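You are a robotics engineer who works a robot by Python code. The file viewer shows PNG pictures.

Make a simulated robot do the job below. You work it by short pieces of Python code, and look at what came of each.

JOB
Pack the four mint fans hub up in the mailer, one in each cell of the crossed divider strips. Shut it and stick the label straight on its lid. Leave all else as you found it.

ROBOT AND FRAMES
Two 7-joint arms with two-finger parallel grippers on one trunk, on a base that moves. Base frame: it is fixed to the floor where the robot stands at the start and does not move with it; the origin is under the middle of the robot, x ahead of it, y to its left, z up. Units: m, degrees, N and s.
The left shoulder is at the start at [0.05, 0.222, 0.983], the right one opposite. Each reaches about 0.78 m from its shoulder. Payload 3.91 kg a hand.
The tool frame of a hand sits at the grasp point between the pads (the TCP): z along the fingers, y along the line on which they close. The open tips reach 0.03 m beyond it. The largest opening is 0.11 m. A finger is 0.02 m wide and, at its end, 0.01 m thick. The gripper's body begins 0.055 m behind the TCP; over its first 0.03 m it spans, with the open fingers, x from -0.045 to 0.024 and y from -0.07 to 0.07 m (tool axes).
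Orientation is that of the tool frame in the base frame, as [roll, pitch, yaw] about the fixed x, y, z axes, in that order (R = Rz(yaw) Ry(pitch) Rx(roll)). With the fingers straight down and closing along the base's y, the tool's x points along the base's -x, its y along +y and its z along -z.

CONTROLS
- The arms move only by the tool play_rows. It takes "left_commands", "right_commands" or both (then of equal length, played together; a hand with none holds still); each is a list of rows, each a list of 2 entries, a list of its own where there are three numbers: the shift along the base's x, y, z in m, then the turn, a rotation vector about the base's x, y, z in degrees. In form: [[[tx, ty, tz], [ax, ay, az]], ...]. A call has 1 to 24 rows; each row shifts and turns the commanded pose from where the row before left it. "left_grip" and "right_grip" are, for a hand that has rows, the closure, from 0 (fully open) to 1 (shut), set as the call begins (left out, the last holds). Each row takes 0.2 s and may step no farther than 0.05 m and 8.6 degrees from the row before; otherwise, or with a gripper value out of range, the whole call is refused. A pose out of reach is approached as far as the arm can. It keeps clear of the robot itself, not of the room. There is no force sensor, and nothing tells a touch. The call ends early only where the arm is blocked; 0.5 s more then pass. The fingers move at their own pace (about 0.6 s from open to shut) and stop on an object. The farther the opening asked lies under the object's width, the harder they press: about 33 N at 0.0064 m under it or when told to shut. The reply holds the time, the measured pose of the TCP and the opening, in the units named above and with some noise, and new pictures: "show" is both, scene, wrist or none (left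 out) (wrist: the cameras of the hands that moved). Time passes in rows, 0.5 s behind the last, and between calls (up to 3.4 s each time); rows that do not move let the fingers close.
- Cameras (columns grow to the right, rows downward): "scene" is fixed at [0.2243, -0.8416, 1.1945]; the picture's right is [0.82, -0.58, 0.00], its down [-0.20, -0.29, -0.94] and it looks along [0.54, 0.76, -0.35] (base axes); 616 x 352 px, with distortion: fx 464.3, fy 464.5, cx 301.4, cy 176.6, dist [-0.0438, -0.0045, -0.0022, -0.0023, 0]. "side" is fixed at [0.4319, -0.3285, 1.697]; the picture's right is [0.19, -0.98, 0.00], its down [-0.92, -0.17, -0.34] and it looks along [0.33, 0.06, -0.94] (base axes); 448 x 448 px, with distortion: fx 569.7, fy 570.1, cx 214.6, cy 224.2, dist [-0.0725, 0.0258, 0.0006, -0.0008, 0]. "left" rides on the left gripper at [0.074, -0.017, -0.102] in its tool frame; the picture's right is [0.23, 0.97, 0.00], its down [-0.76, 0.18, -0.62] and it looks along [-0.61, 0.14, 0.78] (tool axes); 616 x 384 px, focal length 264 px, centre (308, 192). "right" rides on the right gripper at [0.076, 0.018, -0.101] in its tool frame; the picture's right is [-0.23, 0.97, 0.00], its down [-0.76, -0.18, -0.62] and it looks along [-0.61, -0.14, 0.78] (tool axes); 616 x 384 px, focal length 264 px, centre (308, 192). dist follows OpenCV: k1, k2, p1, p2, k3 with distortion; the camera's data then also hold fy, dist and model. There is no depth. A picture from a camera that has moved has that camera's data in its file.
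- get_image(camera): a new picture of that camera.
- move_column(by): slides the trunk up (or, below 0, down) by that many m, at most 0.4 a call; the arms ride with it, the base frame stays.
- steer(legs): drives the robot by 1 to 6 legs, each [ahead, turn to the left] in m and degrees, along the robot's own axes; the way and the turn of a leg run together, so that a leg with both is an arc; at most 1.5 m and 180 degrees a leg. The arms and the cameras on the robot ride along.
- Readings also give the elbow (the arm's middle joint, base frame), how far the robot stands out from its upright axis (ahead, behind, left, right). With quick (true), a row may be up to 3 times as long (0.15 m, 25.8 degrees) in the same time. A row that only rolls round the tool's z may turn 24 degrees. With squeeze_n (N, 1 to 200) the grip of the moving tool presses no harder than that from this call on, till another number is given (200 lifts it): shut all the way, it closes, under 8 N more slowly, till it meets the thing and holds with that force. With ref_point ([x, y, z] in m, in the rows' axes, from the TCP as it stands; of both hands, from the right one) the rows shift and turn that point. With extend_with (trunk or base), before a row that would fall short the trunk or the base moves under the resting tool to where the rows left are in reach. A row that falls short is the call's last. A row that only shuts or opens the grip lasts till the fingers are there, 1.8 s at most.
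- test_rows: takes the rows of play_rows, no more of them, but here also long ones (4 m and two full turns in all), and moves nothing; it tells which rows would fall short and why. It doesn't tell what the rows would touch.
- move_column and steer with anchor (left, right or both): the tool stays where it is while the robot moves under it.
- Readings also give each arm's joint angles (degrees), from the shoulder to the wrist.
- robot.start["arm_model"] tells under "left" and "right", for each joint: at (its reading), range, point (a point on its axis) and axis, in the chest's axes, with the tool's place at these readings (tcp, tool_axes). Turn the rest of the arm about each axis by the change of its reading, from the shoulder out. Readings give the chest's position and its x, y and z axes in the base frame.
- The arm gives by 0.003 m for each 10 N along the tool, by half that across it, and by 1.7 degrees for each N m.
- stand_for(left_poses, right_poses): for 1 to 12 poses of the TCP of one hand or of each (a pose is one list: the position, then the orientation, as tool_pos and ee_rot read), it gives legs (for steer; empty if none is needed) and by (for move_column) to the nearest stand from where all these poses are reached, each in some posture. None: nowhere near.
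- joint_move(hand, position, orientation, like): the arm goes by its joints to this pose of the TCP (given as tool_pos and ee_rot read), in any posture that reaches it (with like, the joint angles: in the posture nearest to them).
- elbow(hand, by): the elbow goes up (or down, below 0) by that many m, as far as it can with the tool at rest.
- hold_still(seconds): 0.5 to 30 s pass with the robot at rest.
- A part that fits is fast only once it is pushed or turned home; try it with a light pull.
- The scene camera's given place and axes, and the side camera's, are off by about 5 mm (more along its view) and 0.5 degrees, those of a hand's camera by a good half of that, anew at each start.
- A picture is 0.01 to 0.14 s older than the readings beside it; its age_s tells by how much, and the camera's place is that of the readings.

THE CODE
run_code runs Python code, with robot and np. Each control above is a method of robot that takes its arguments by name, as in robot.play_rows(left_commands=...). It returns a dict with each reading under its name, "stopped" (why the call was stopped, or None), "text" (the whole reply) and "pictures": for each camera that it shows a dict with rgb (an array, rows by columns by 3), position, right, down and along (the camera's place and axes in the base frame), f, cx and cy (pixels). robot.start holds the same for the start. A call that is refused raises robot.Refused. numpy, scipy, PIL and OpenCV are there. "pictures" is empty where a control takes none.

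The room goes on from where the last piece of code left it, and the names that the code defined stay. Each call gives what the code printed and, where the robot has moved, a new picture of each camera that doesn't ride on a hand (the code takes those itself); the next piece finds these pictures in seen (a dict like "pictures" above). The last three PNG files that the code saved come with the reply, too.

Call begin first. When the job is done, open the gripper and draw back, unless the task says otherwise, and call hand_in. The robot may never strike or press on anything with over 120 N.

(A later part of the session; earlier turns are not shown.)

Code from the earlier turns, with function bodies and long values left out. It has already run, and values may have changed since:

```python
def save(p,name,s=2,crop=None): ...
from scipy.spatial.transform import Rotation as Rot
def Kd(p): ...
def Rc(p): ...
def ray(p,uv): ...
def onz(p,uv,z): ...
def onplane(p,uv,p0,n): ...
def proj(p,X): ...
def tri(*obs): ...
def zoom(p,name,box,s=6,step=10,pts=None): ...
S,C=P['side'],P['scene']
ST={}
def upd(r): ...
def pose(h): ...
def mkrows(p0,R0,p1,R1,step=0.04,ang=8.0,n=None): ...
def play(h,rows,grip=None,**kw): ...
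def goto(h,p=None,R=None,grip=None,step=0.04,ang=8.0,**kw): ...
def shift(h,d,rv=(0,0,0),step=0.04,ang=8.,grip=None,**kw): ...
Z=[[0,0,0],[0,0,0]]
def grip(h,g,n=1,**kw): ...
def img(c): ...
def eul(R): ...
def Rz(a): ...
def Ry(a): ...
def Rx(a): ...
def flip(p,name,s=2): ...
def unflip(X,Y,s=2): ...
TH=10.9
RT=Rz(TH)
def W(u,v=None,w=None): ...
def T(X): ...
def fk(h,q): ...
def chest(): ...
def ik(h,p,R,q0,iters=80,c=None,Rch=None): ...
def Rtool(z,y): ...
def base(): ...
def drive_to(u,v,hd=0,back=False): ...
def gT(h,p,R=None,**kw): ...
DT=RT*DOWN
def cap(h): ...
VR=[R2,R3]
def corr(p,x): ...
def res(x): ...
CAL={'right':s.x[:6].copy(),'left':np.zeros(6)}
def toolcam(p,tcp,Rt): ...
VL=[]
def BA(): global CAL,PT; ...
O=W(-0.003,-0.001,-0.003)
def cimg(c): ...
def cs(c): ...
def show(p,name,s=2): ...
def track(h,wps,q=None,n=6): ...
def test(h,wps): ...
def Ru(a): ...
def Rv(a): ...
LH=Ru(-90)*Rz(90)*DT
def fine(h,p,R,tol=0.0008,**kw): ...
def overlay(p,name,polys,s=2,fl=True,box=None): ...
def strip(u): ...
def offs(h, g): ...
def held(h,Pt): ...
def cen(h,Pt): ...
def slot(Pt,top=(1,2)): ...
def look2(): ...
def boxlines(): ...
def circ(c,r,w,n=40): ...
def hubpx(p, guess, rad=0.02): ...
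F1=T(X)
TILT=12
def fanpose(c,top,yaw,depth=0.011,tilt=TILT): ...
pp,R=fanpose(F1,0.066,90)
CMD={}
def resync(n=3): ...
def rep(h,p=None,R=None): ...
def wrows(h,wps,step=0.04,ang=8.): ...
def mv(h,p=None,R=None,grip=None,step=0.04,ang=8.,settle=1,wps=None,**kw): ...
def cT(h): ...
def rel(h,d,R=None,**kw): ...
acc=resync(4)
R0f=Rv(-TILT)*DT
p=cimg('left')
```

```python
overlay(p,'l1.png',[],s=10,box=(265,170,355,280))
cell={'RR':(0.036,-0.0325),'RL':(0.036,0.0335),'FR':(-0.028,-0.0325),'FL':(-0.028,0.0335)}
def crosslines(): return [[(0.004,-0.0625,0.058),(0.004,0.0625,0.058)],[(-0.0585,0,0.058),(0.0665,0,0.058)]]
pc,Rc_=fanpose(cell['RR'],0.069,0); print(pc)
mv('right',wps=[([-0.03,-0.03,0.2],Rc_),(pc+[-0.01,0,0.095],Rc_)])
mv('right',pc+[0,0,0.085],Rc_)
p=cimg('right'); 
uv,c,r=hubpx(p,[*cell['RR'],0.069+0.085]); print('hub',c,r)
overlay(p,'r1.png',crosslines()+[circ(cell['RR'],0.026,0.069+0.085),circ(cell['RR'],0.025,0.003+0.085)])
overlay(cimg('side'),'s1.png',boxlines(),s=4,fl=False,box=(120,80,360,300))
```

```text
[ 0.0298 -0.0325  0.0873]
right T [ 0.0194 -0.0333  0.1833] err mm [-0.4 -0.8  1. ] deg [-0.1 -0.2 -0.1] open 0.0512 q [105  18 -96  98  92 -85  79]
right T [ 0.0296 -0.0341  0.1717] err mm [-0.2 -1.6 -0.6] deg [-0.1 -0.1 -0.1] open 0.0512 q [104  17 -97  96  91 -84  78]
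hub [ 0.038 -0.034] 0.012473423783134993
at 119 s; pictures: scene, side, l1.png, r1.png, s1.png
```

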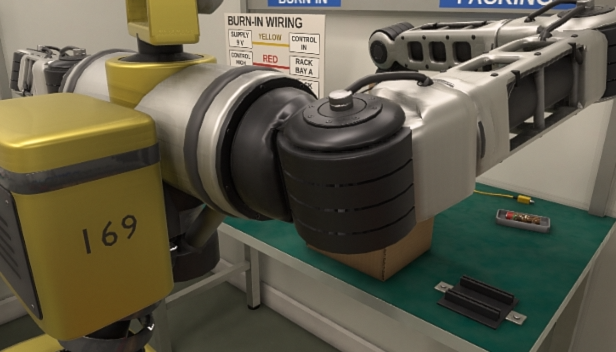

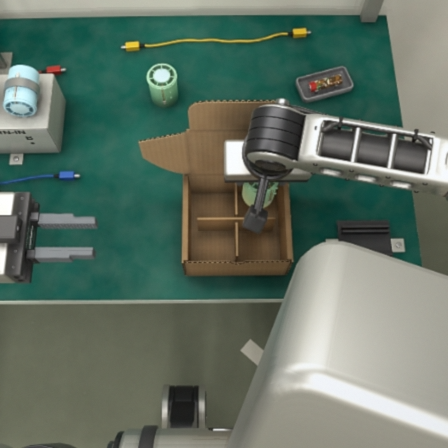

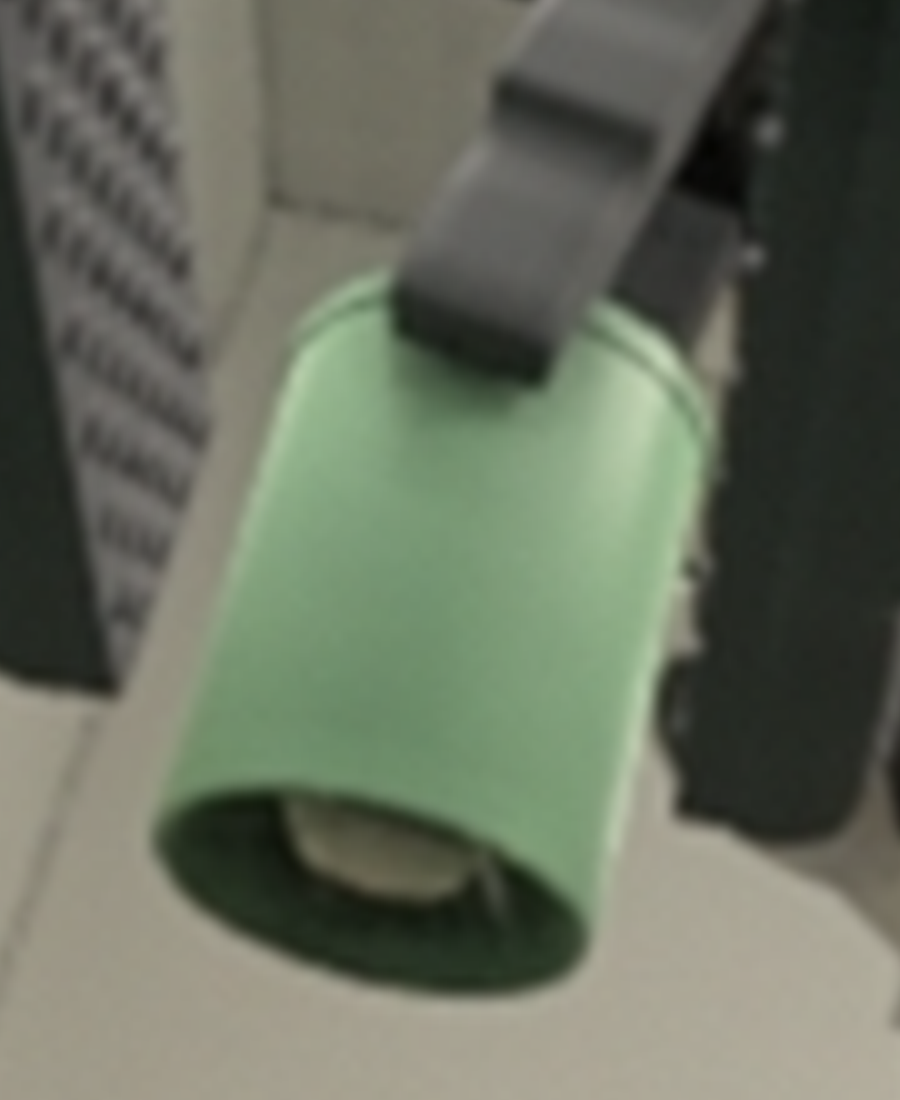

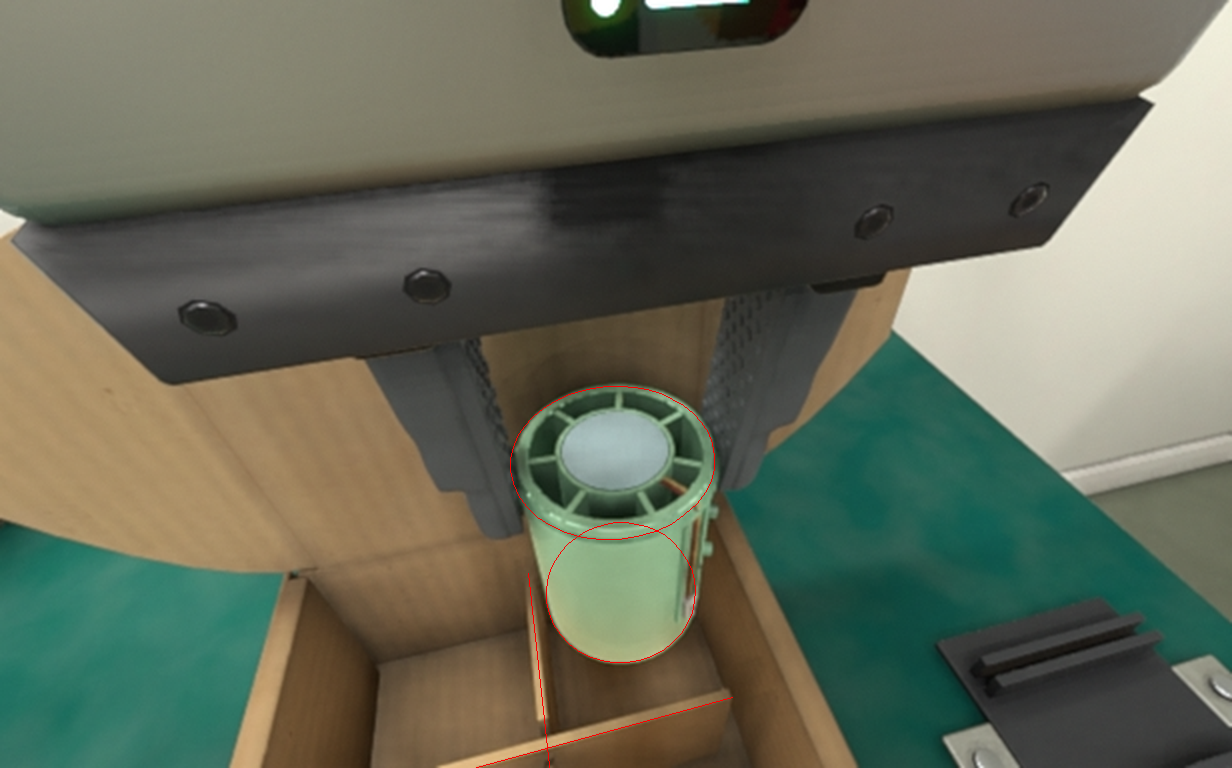

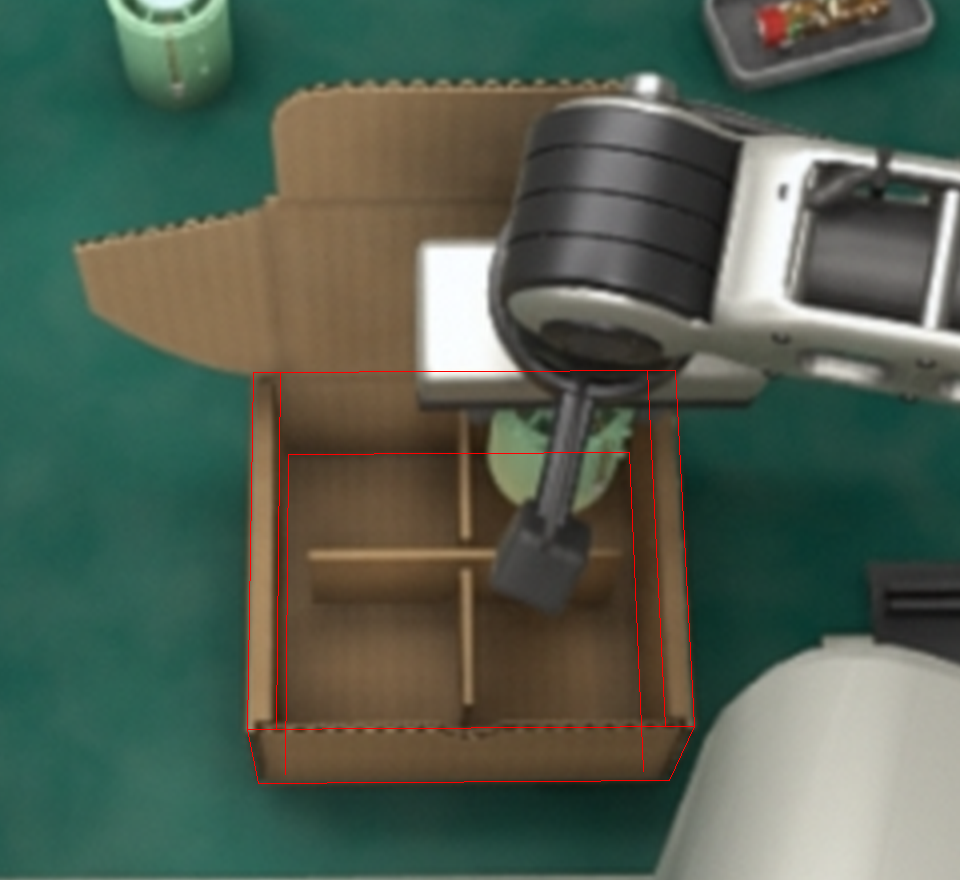

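```python
def gval(op): return float(1-op/0.1095)
def lower_release(h,pc,R,extra=0.003,name=None):
    mv(h,pc+[0,0,0.03],R,step=0.02)
    e=T(pose(h)[0])-cT(h); e[2]=0
    mv(h,pc+[0,0,extra]-0.7*e,R,step=0.008)
    grip(h,gval(0.057),2)
    rel(h,[0,0,0.03],step=0.01)
    rel(h,[-0.04,0,0.05])
    p=cimg(h); overlay(p,name or h[0]+'1.png',crosslines()+[circ(c,0.026,0.069) for c in cell.values()])
    return p
p=lower_release('right',pc,Rc_)
```

```text
right T [ 0.0296 -0.0339  0.1174] err mm [-0.2 -1.4  0.1] deg [-0.1 -0.1 -0.1] open 0.0512 q [  99   17 -101   96   85  -79   80]
right T [ 0.0299 -0.0323  0.0927] err mm [ 0.  -0.7  2.4] deg [ 0.3 -0.3 -0. ] open 0.0512 q [  96   16 -102   96   82  -76   81]
right open 0.057 [0.7836, -0.3307, 0.8706]
right T [ 0.0303 -0.0321  0.1212] err mm [ 0.5 -0.5  0.9] deg [-0.2  0.2 -0. ] open 0.057 q [  98   17 -100   96   86  -80   80]
right T [-0.0093 -0.0334  0.1705] err mm [ 0.8 -1.8  0.2] deg [-0.1 -0.1 -0. ] open 0.057 q [105  19 -96 104  91 -84  86]
at 124 s; pictures: scene, side, r1.png
```

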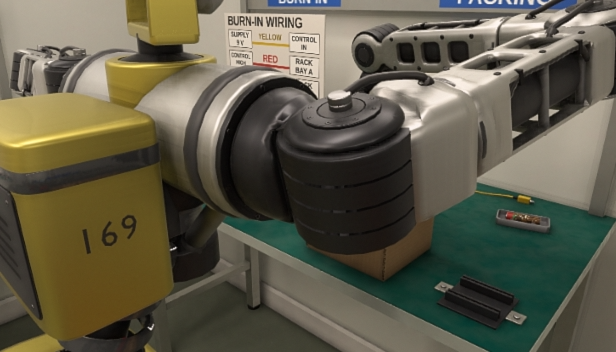

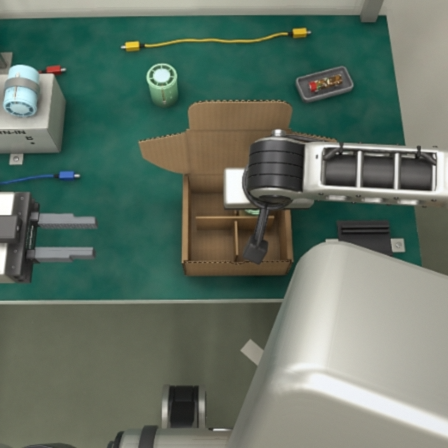

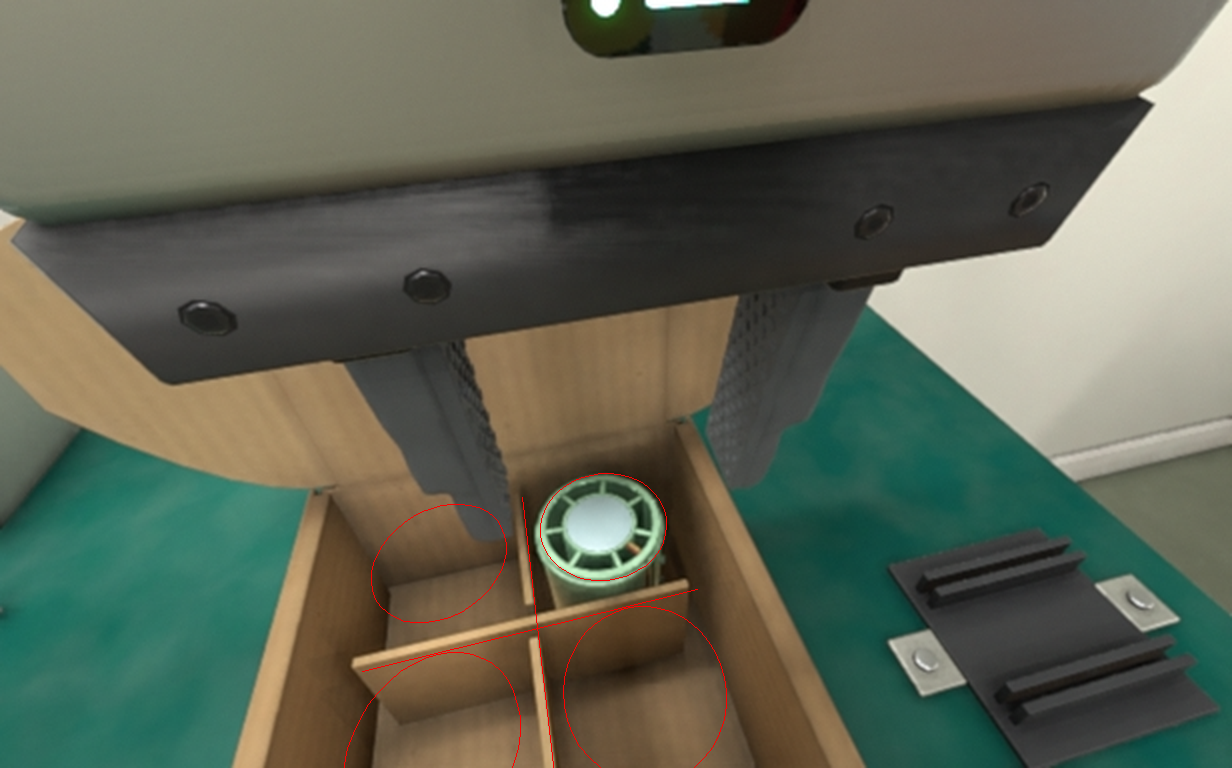

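```python
print([T(onz(p,unflip(*uv),O[2]+0.059)) for uv in[(355,663),(686,583),(530,625),(516,497)]])
mv('right',wps=[([-0.08,-0.1,0.22],DT),([-0.12,-0.25,0.24],DT)])
mv('left',wps=[(None,Rv(90)*LH),(None,LH),([-0.11,0.2,0.24],Rz(45)*DT),([-0.12,0.22,0.24],DT)])
r=upd(robot.steer(legs=[[-0.10,0],[0,19],[0.2,0],[0,-19]])); c,h=base(); print(T(c),h-TH); resync(2)
```

```text
[array([0.0069, 0.0648, 0.059 ]), array([ 0.0071, -0.059 ,  0.059 ]), array([0.0054, 0.0023, 0.059 ]), array([0.0663, 0.0026, 0.059 ])]
right T [-0.1193 -0.2506  0.2398] err mm [ 0.7 -0.6 -0.2] deg [ 0.1 -0.2  0. ] open 0.057 q [ 111   66  -84  130  113 -103   67]
left T [-0.1189  0.22    0.2391] err mm [ 1.1 -0.  -0.9] deg [ 0.3 -0.3  0. ] open 0.0302 q [ 103   65  -75  130  -68  107 -112]
[-0.3373  0.0448  0.3041] -0.27436160234199036
at 141 s; pictures: scene, side
```

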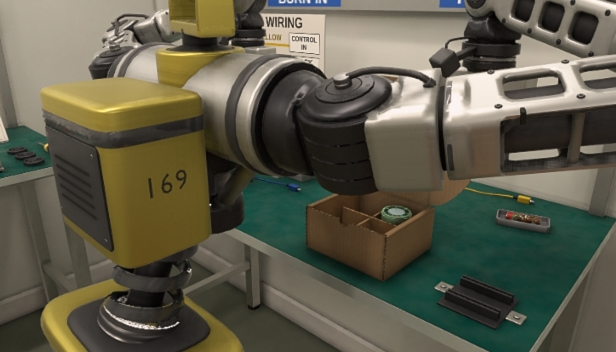

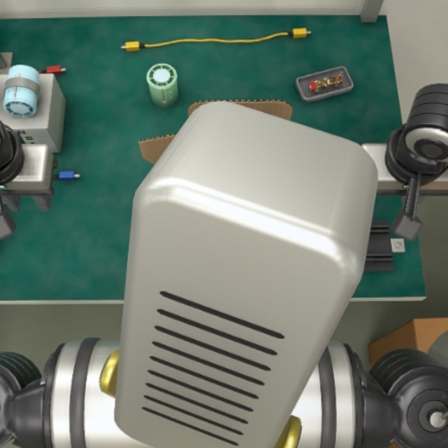

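```python
cell={'RR':(0.036,-0.0315),'RL':(0.038,0.0355),'FR':(-0.026,-0.030),'FL':(-0.026,0.0355)}
def crosslines(): return [[(0.0065,-0.060,0.059),(0.0065,0.065,0.059)],[(-0.056,0.0027,0.059),(0.069,0.0027,0.059)]]
F2=np.array([0.277,0.129,0.066]);F4=np.array([0.198,0.042,0.066]);F3=np.array([0.019,0.737,0.066])
p4,R4=fanpose(F4,0.066,-70); p2_,R2_=fanpose(F2,0.066,-30)
track('left',[([0.12,0.23,0.24],R2_),([0.2,0.16,0.18],R4),(p4,R4),(p4+[0,0.1,0.05],R4),(p2_,R2_)])
mv('left',[0.13,0.23,0.22],Rz(-45)*Rv(-12)*DT,grip=0)
pa=cimg('left'); overlay(pa,'l1.png',[circ(F2,0.026,0.066),circ(F4,0.026,0.066)])
```

```text
left [0.12 0.23 0.24] [  97.   48.  -76.  104.  -86.   97. -153.] err 0.0 elbow [-0.07  0.47  0.34]
left [0.2  0.16 0.18] [ 108.   40. -104.   98.  -87.   73. -168.] err 0.1411 elbow [-0.05  0.44  0.37]
left [0.1959 0.0479 0.0843] [ 102.   19. -113.   86.  -89.   59. -168.] err 0.1314 elbow [-0.    0.34  0.36]
left [0.1959 0.1479 0.1343] [ 110.   34. -114.   99.  -89.   62. -168.] err 0.1097 elbow [-0.04  0.42  0.38]
left [0.2716 0.1321 0.0843] [  93.   14. -105.   55.  -81.   68. -169.] err 0.1167 elbow [0.01 0.32 0.32]
left T [0.1298 0.2296 0.2195] err mm [-0.2 -0.4 -0.5] deg [ 0.2 -0.1  0.1] open 0.1098 q [  93   47  -75  102  -87   94 -170]
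at 144 s; pictures: scene, side, l1.png
```

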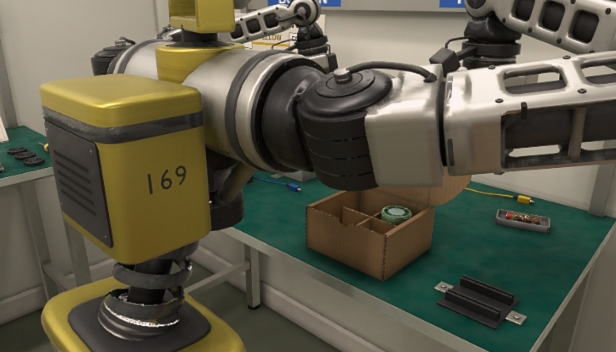

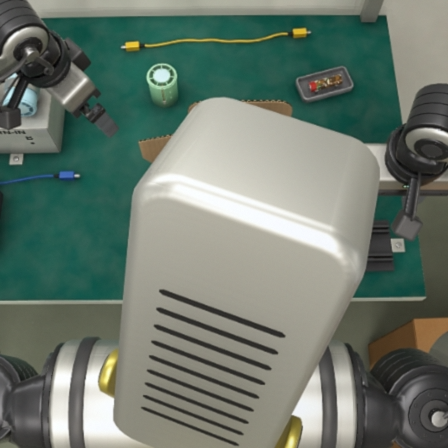

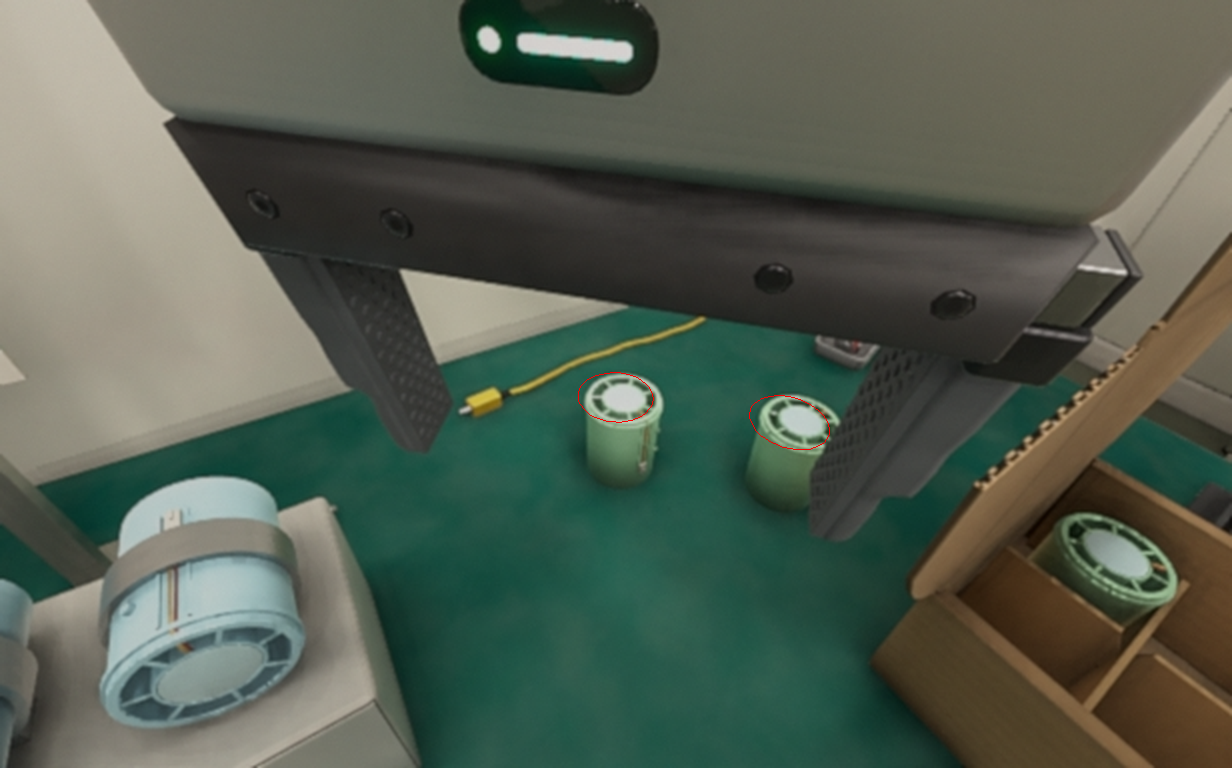

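```python
mv('left',[0.24,0.14,0.16],Rv(-12)*DT)
pb=cimg('left')
def locate(ps,g):
    obs=[]
    for p in ps:
        uv,c,r=hubpx(p,g); uv,c,r=hubpx(p,[c[0],c[1],g[2]]); print(uv,c,round(r,4)); obs.append((p,uv))
    X,e=tri(*obs); print('tri',T(X),np.round(e,4)); return T(X)
F2m=locate([pa,pb,corr(S,CAL['side'])],F2)
overlay(pb,'l1.png',[circ(F2m,0.026,F2m[2]),circ(F2m,0.025,0),circ(F4,0.026,0.066)])
```

```text
left T [0.2414 0.1389 0.1583] err mm [ 1.4 -1.1 -1.7] deg [0.1 0.2 0.1] open 0.1098 q [  90   19  -83   69 -101   89 -130]
[303.5822 184.5835] [0.2726 0.1252] 0.0136
[288.9162 120.0316] [0.2726 0.1279] 0.013
[161.0969  75.1053] [0.2703 0.1268] 0.0125
tri [0.2696 0.1272 0.0688] [0.0003 0.001  0.0012]
at 146 s; pictures: scene, side, l1.png
```

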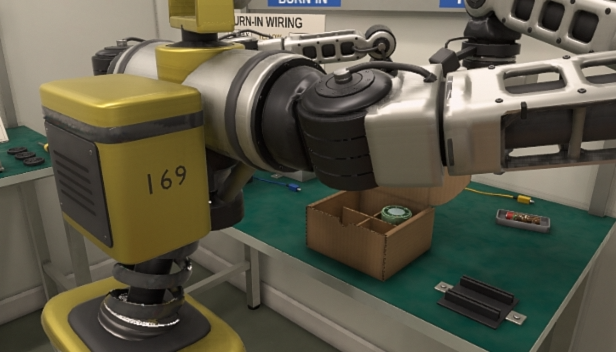

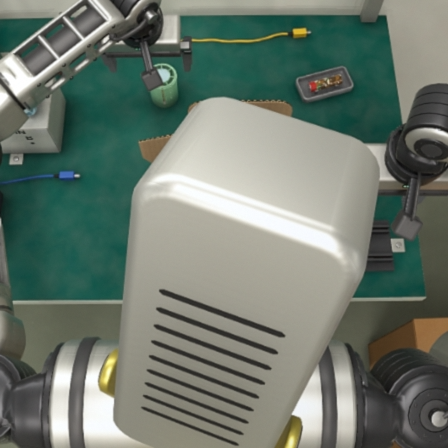

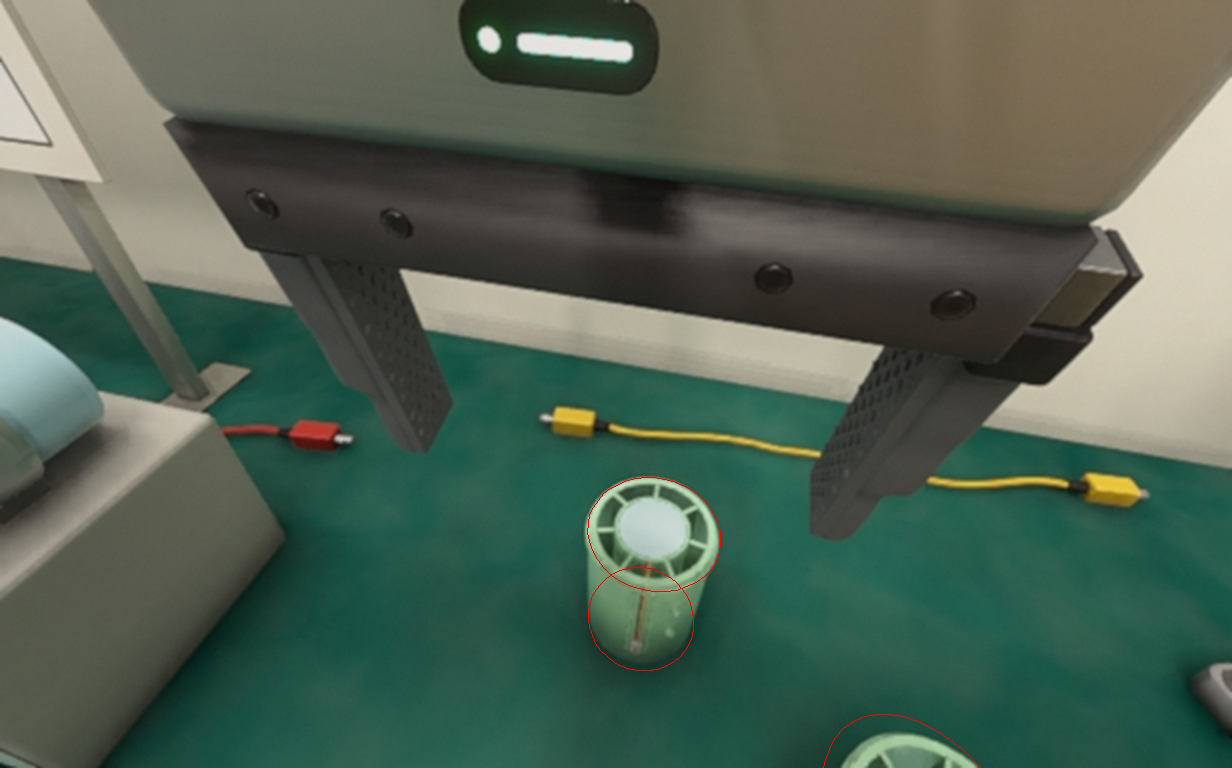

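```python
def pickfan(h,F,yaw,tilt=TILT,depth=0.0085):
    pp,R=fanpose(F,0.066,yaw,depth,tilt)
    mv(h,pp+[0,0,0.03],R,grip=gval(0.075))
    e=T(pose(h)[0])-cT(h)
    mv(h,pp-0.6*e,R,step=0.01)
    p=cimg(h); overlay(p,h[0]+'1.png',[circ(F,0.026,0.066)])
    grip(h,1.0,2,squeeze_n=25)
    w0=T(pose(h)[0])[2]
    rel(h,[0,0,0.05],step=0.012)
    p=cimg(h); flip(p,h[0]+'2.png')
    return w0
w0=pickfan('left',[0.2715,0.1275],0)
```

```text
left T [0.2638 0.1263 0.1155] err mm [-1.5 -1.2 -1.3] deg [0.1 0.3 0.1] open 0.0749 q [  87   13  -85   58 -103   84 -135]
left T [0.2651 0.1285 0.0862] err mm [-1.   0.3 -1.5] deg [0.1 0.2 0.1] open 0.0749 q [  84   13  -86   57 -105   81 -135]
left open 0.0516 [0.9837, -0.1285, 0.8642]
left T [0.2649 0.1274 0.1357] err mm [-1.2 -0.8 -2. ] deg [0.1 0.2 0.1] open 0.0516 q [  89   13  -84   58 -102   86 -135]
at 150 s; pictures: scene, side, l1.png, l2.png
```

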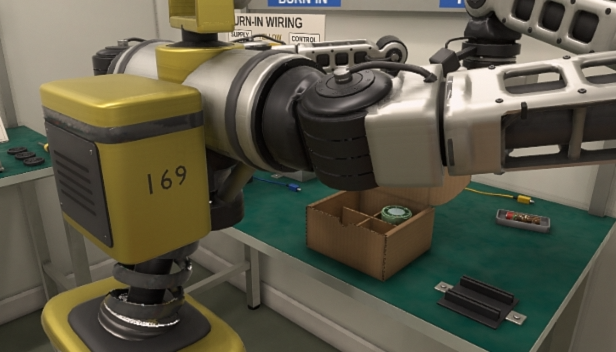

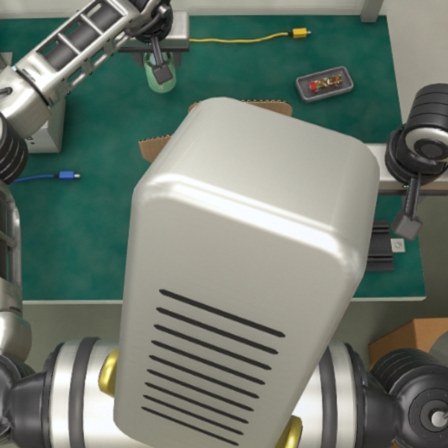

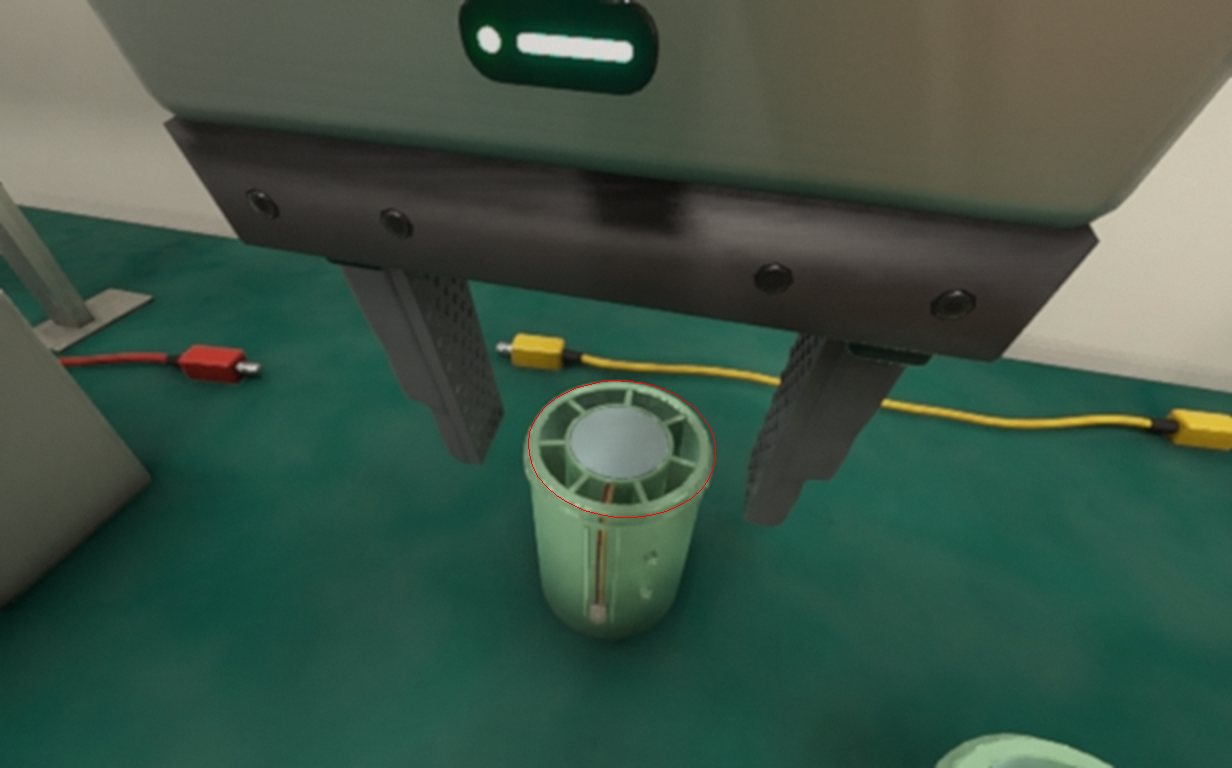

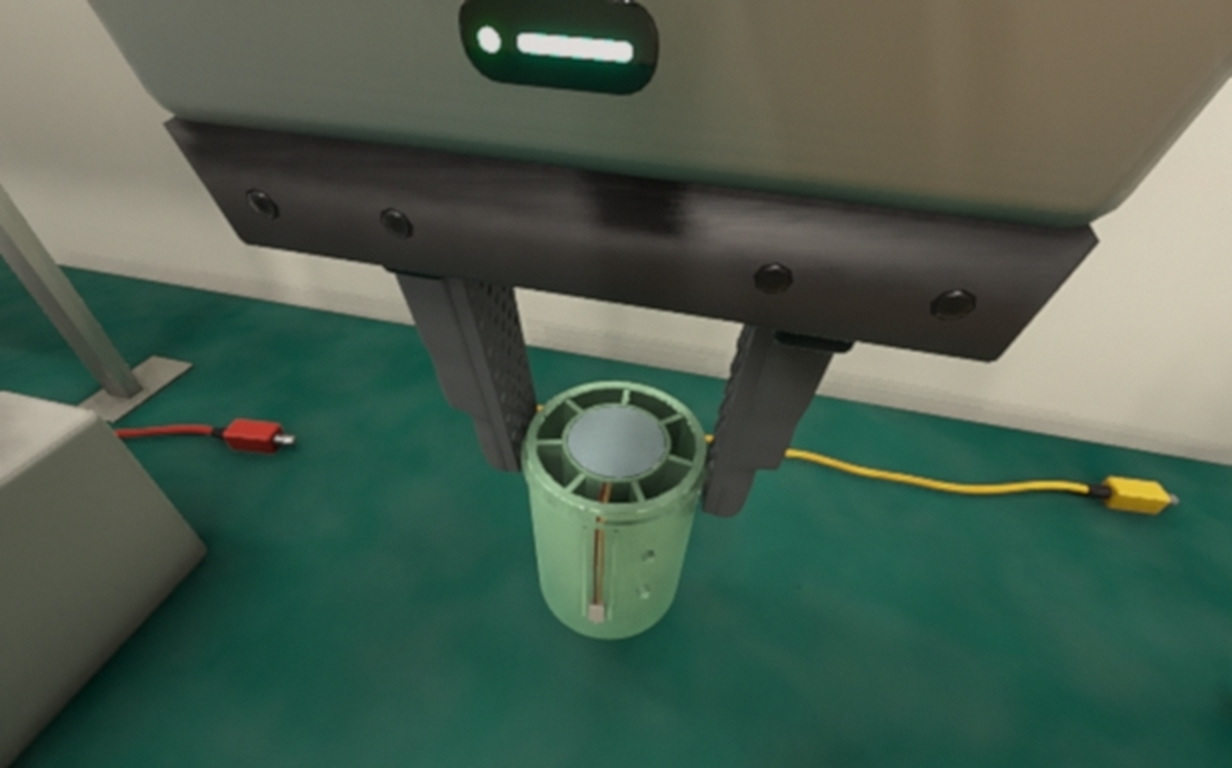

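```python
mv('left',wps=[([0.24,0.16,0.24],None),([0.19,0.23,0.27],None),([-0.02,0.23,0.27],None),([-0.02,0.05,0.2],None)])
pc,Rc_=fanpose(cell['RL'],0.069,0,0.0085); print(pc)
mv('left',pc+[0,0,0.085],Rc_,step=0.02)
p=cimg('left'); uv,c,r=hubpx(p,[*cell['RL'],0.069+0.085]); print('hub',c,r)
overlay(p,'l1.png',crosslines()+[circ(cell['RL'],0.026,0.069+0.085),circ(cell['RL'],0.025,0.003+0.085)])
```

```text
left T [-0.0222  0.0484  0.2001] err mm [-2.2 -1.6  0.1] deg [-0.  -0.   0.1] open 0.0516 q [102  16 -84 121 -87  95 -75]
[0.0318 0.0355 0.0898]
left T [0.0306 0.0358 0.1745] err mm [-1.2  0.3 -0.3] deg [-0.   0.1  0.1] open 0.0516 q [ 99  15 -88 110 -92  92 -84]
hub [0.0387 0.0355] 0.010815785469972826
at 155 s; pictures: scene, side, l1.png
```

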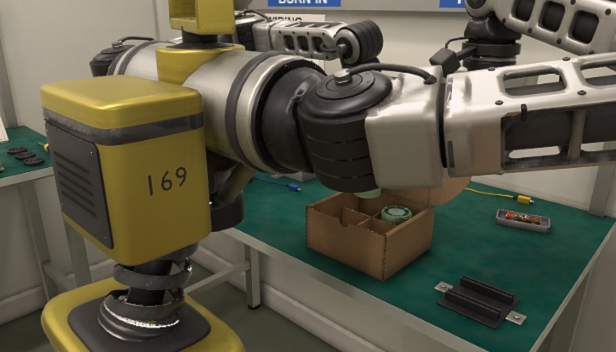

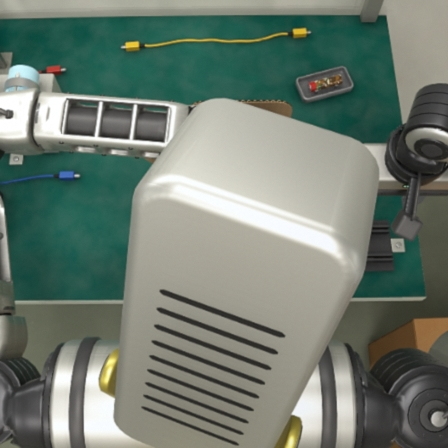

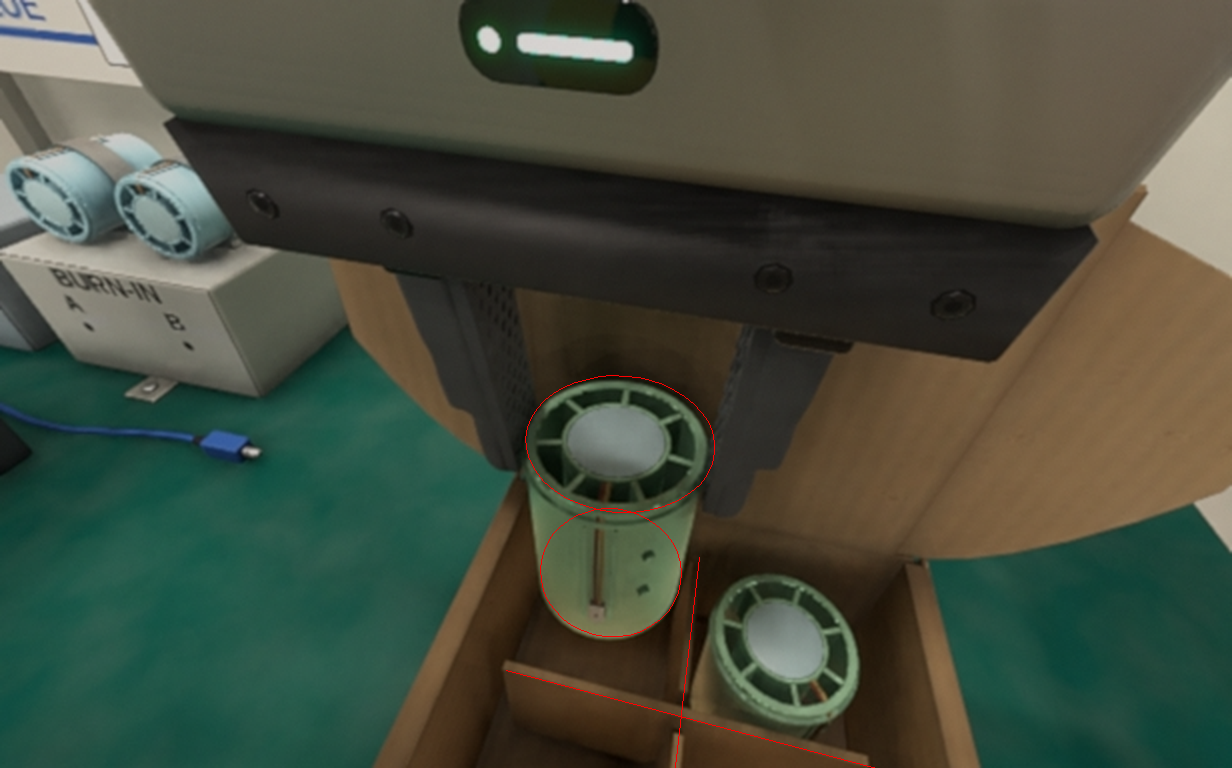

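```python
p=lower_release('left',pc+[0,-0.001,0],Rc_,extra=0.0048)
```

```text
left T [0.0314 0.0347 0.1186] err mm [-0.4  0.2 -1.2] deg [-0.  -0.   0.1] open 0.0516 q [  94   14  -94  111 -100   88  -82]
left T [0.0302 0.0344 0.095 ] err mm [-1.8  0.   0.4] deg [-0.  -0.   0.1] open 0.0516 q [  91   14  -96  111 -103   86  -82]
left open 0.0574 [0.7708, -0.2652, 0.8727]
left T [0.0305 0.0344 0.1231] err mm [-1.5  0.1 -1.5] deg [-0.  -0.   0.1] open 0.0574 q [ 94  14 -93 111 -99  88 -82]
left T [-0.0085  0.0349  0.1736] err mm [-0.5  0.6 -1. ] deg [ 0.  -0.1  0.1] open 0.0574 q [100  14 -88 117 -91  93 -76]
at 161 s; pictures: scene, side, l1.png
```

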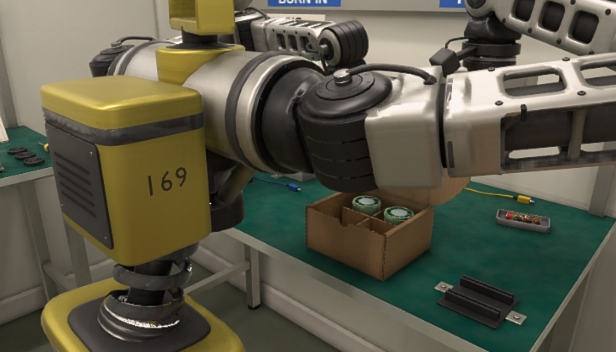

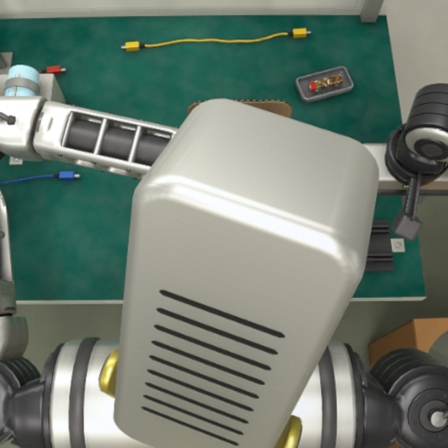

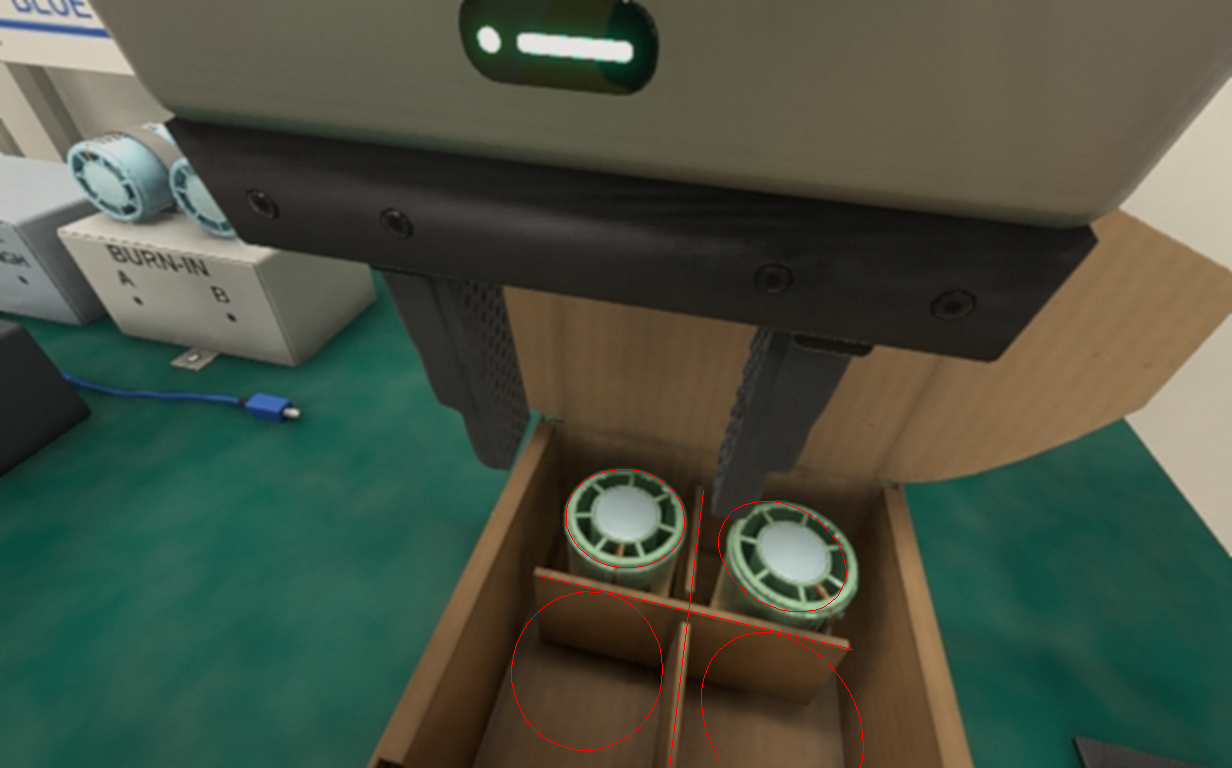

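```python
R90=Rz(90)*DT
track('left',[([-0.02,0.24,0.25],DT),([0.17,0.24,0.25],R90),([0.2,0.15,0.2],R90),([0.195,0.04,0.15],R90),([0.195,0.04,0.087],R90)])
mv('left',wps=[([-0.03,0.1,0.22],None),([-0.02,0.24,0.25],DT),([0.17,0.24,0.25],R90),([0.21,0.14,0.2],R90)],grip=gval(0.075))
mv('left',[0.2,0.04,0.16],R90,step=0.02)
print(T(ST['left_elbow']))
pb=cimg('left'); F4m=locate([pa,pb],[0.195,0.04,0.066])
overlay(pb,'l1.png',[circ(F4m,0.026,F4m[2]),circ(F4m,0.025,0)])
```

```text
left [-0.02  0.24  0.25] [ 104.   55.  -76.  126.  -68.  105. -105.] err 0.0 elbow [-0.11  0.5   0.36]
left [0.17 0.24 0.25] [105.  36. -88.  79. -80. 103. -45.] err 0.0 elbow [-0.04  0.42  0.37]
left [0.2  0.15 0.2 ] [100.  20. -90.  68. -83.  96. -41.] err 0.0 elbow [-0.    0.35  0.35]
left [0.195 0.04  0.15 ] [ 95.   3. -92.  57. -85.  91. -36.] err 0.0 elbow [0.01 0.26 0.33]
left [0.195 0.04  0.087] [ 89.   3. -95.  57. -88.  85. -36.] err 0.0001 elbow [0.01 0.26 0.3 ]
left T [0.2093 0.1411 0.1985] err mm [-0.7  1.1 -1.5] deg [-0.  -0.1  0. ] open 0.0755 q [ 98  17 -89  64 -84  97 -43]
left T [0.1989 0.0388 0.1587] err mm [-1.1 -1.2 -1.3] deg [-0.1 -0.1  0. ] open 0.0755 q [ 95   2 -90  55 -86  93 -37]
[0.0102 0.2566 0.3318]
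[214.72   173.1017] [0.194  0.0342] 0.013
[318.1034 110.7366] [0.1922 0.0399] 0.013
tri [0.1922 0.0383 0.0697] [0.0005 0.0005]
at 167 s; pictures: scene, side, l1.png
```

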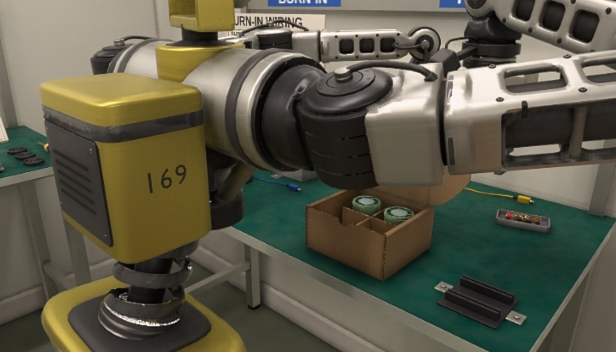

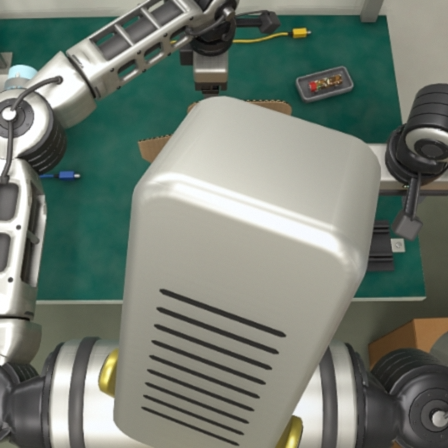

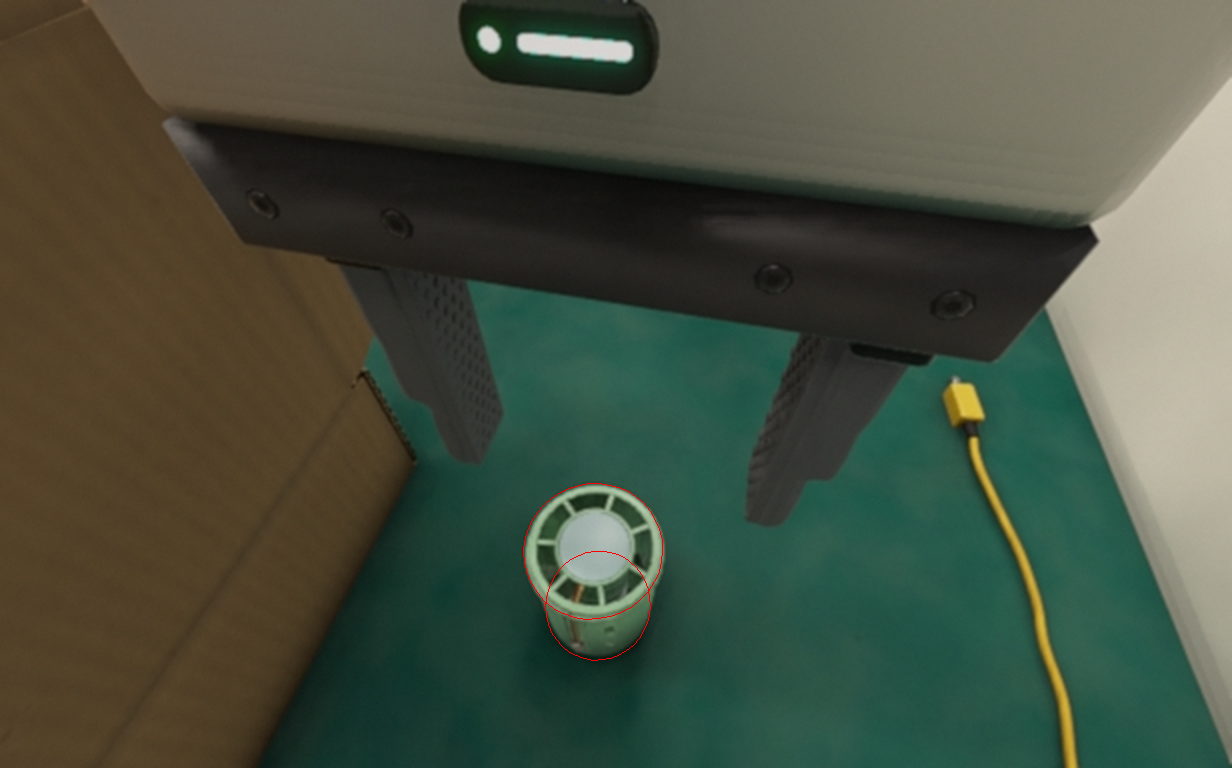

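```python
w0=pickfan('left',[0.1922,0.0388],90,tilt=0,depth=0.0075); print(w0)
mv('left',wps=[([0.2,0.08,0.2],None),([0.19,0.23,0.27],None),([-0.02,0.24,0.27],DT),([-0.03,0.05,0.22],DT)])
pc,Rc_=fanpose(cell['FR'],0.069,0,0.0075,0); print(pc)
mv('left',pc+[0,0,0.085],Rc_,step=0.03)
p=cimg('left'); uv,c,r=hubpx(p,[*cell['FR'],0.072+0.085]); print('hub',c,r)
overlay(p,'l3.png',crosslines()+[circ(cell['FR'],0.026,0.072+0.085),circ(cell['FR'],0.025,0.005+0.085)])
```

```text
left T [0.1902 0.039  0.1165] err mm [-2.   0.2 -2. ] deg [-0.  -0.1 -0.1] open 0.0755 q [ 91   3 -92  59 -88  89 -34]
left T [0.1924 0.0379 0.088 ] err mm [-1.  -0.8 -1.7] deg [-0.  -0.1 -0.1] open 0.0755 q [ 88   3 -93  58 -90  86 -35]
left open 0.0517 [0.9276, -0.2313, 0.8667]
left T [0.1919 0.0386 0.1377] err mm [-1.5 -0.1 -2. ] deg [-0.  -0.1 -0.1] open 0.0517 q [ 93   3 -91  58 -87  91 -35]
0.08869999999999999
left T [-0.0305  0.0492  0.219 ] err mm [-0.5 -0.8 -1. ] deg [ 0.  -0.1  0.2] open 0.0517 q [105  17 -84 114 -72  93 -81]
[-0.026  -0.03    0.0915]
left T [-0.0281 -0.0294  0.1759] err mm [-2.1  0.6 -0.6] deg [ 0.  -0.2  0.2] open 0.0517 q [101   2 -89 102 -79  89 -79]
hub [-0.0239 -0.0312] 0.006334052391587526
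at 178 s; pictures: scene, side, l1.png, l2.png, l3.png
```

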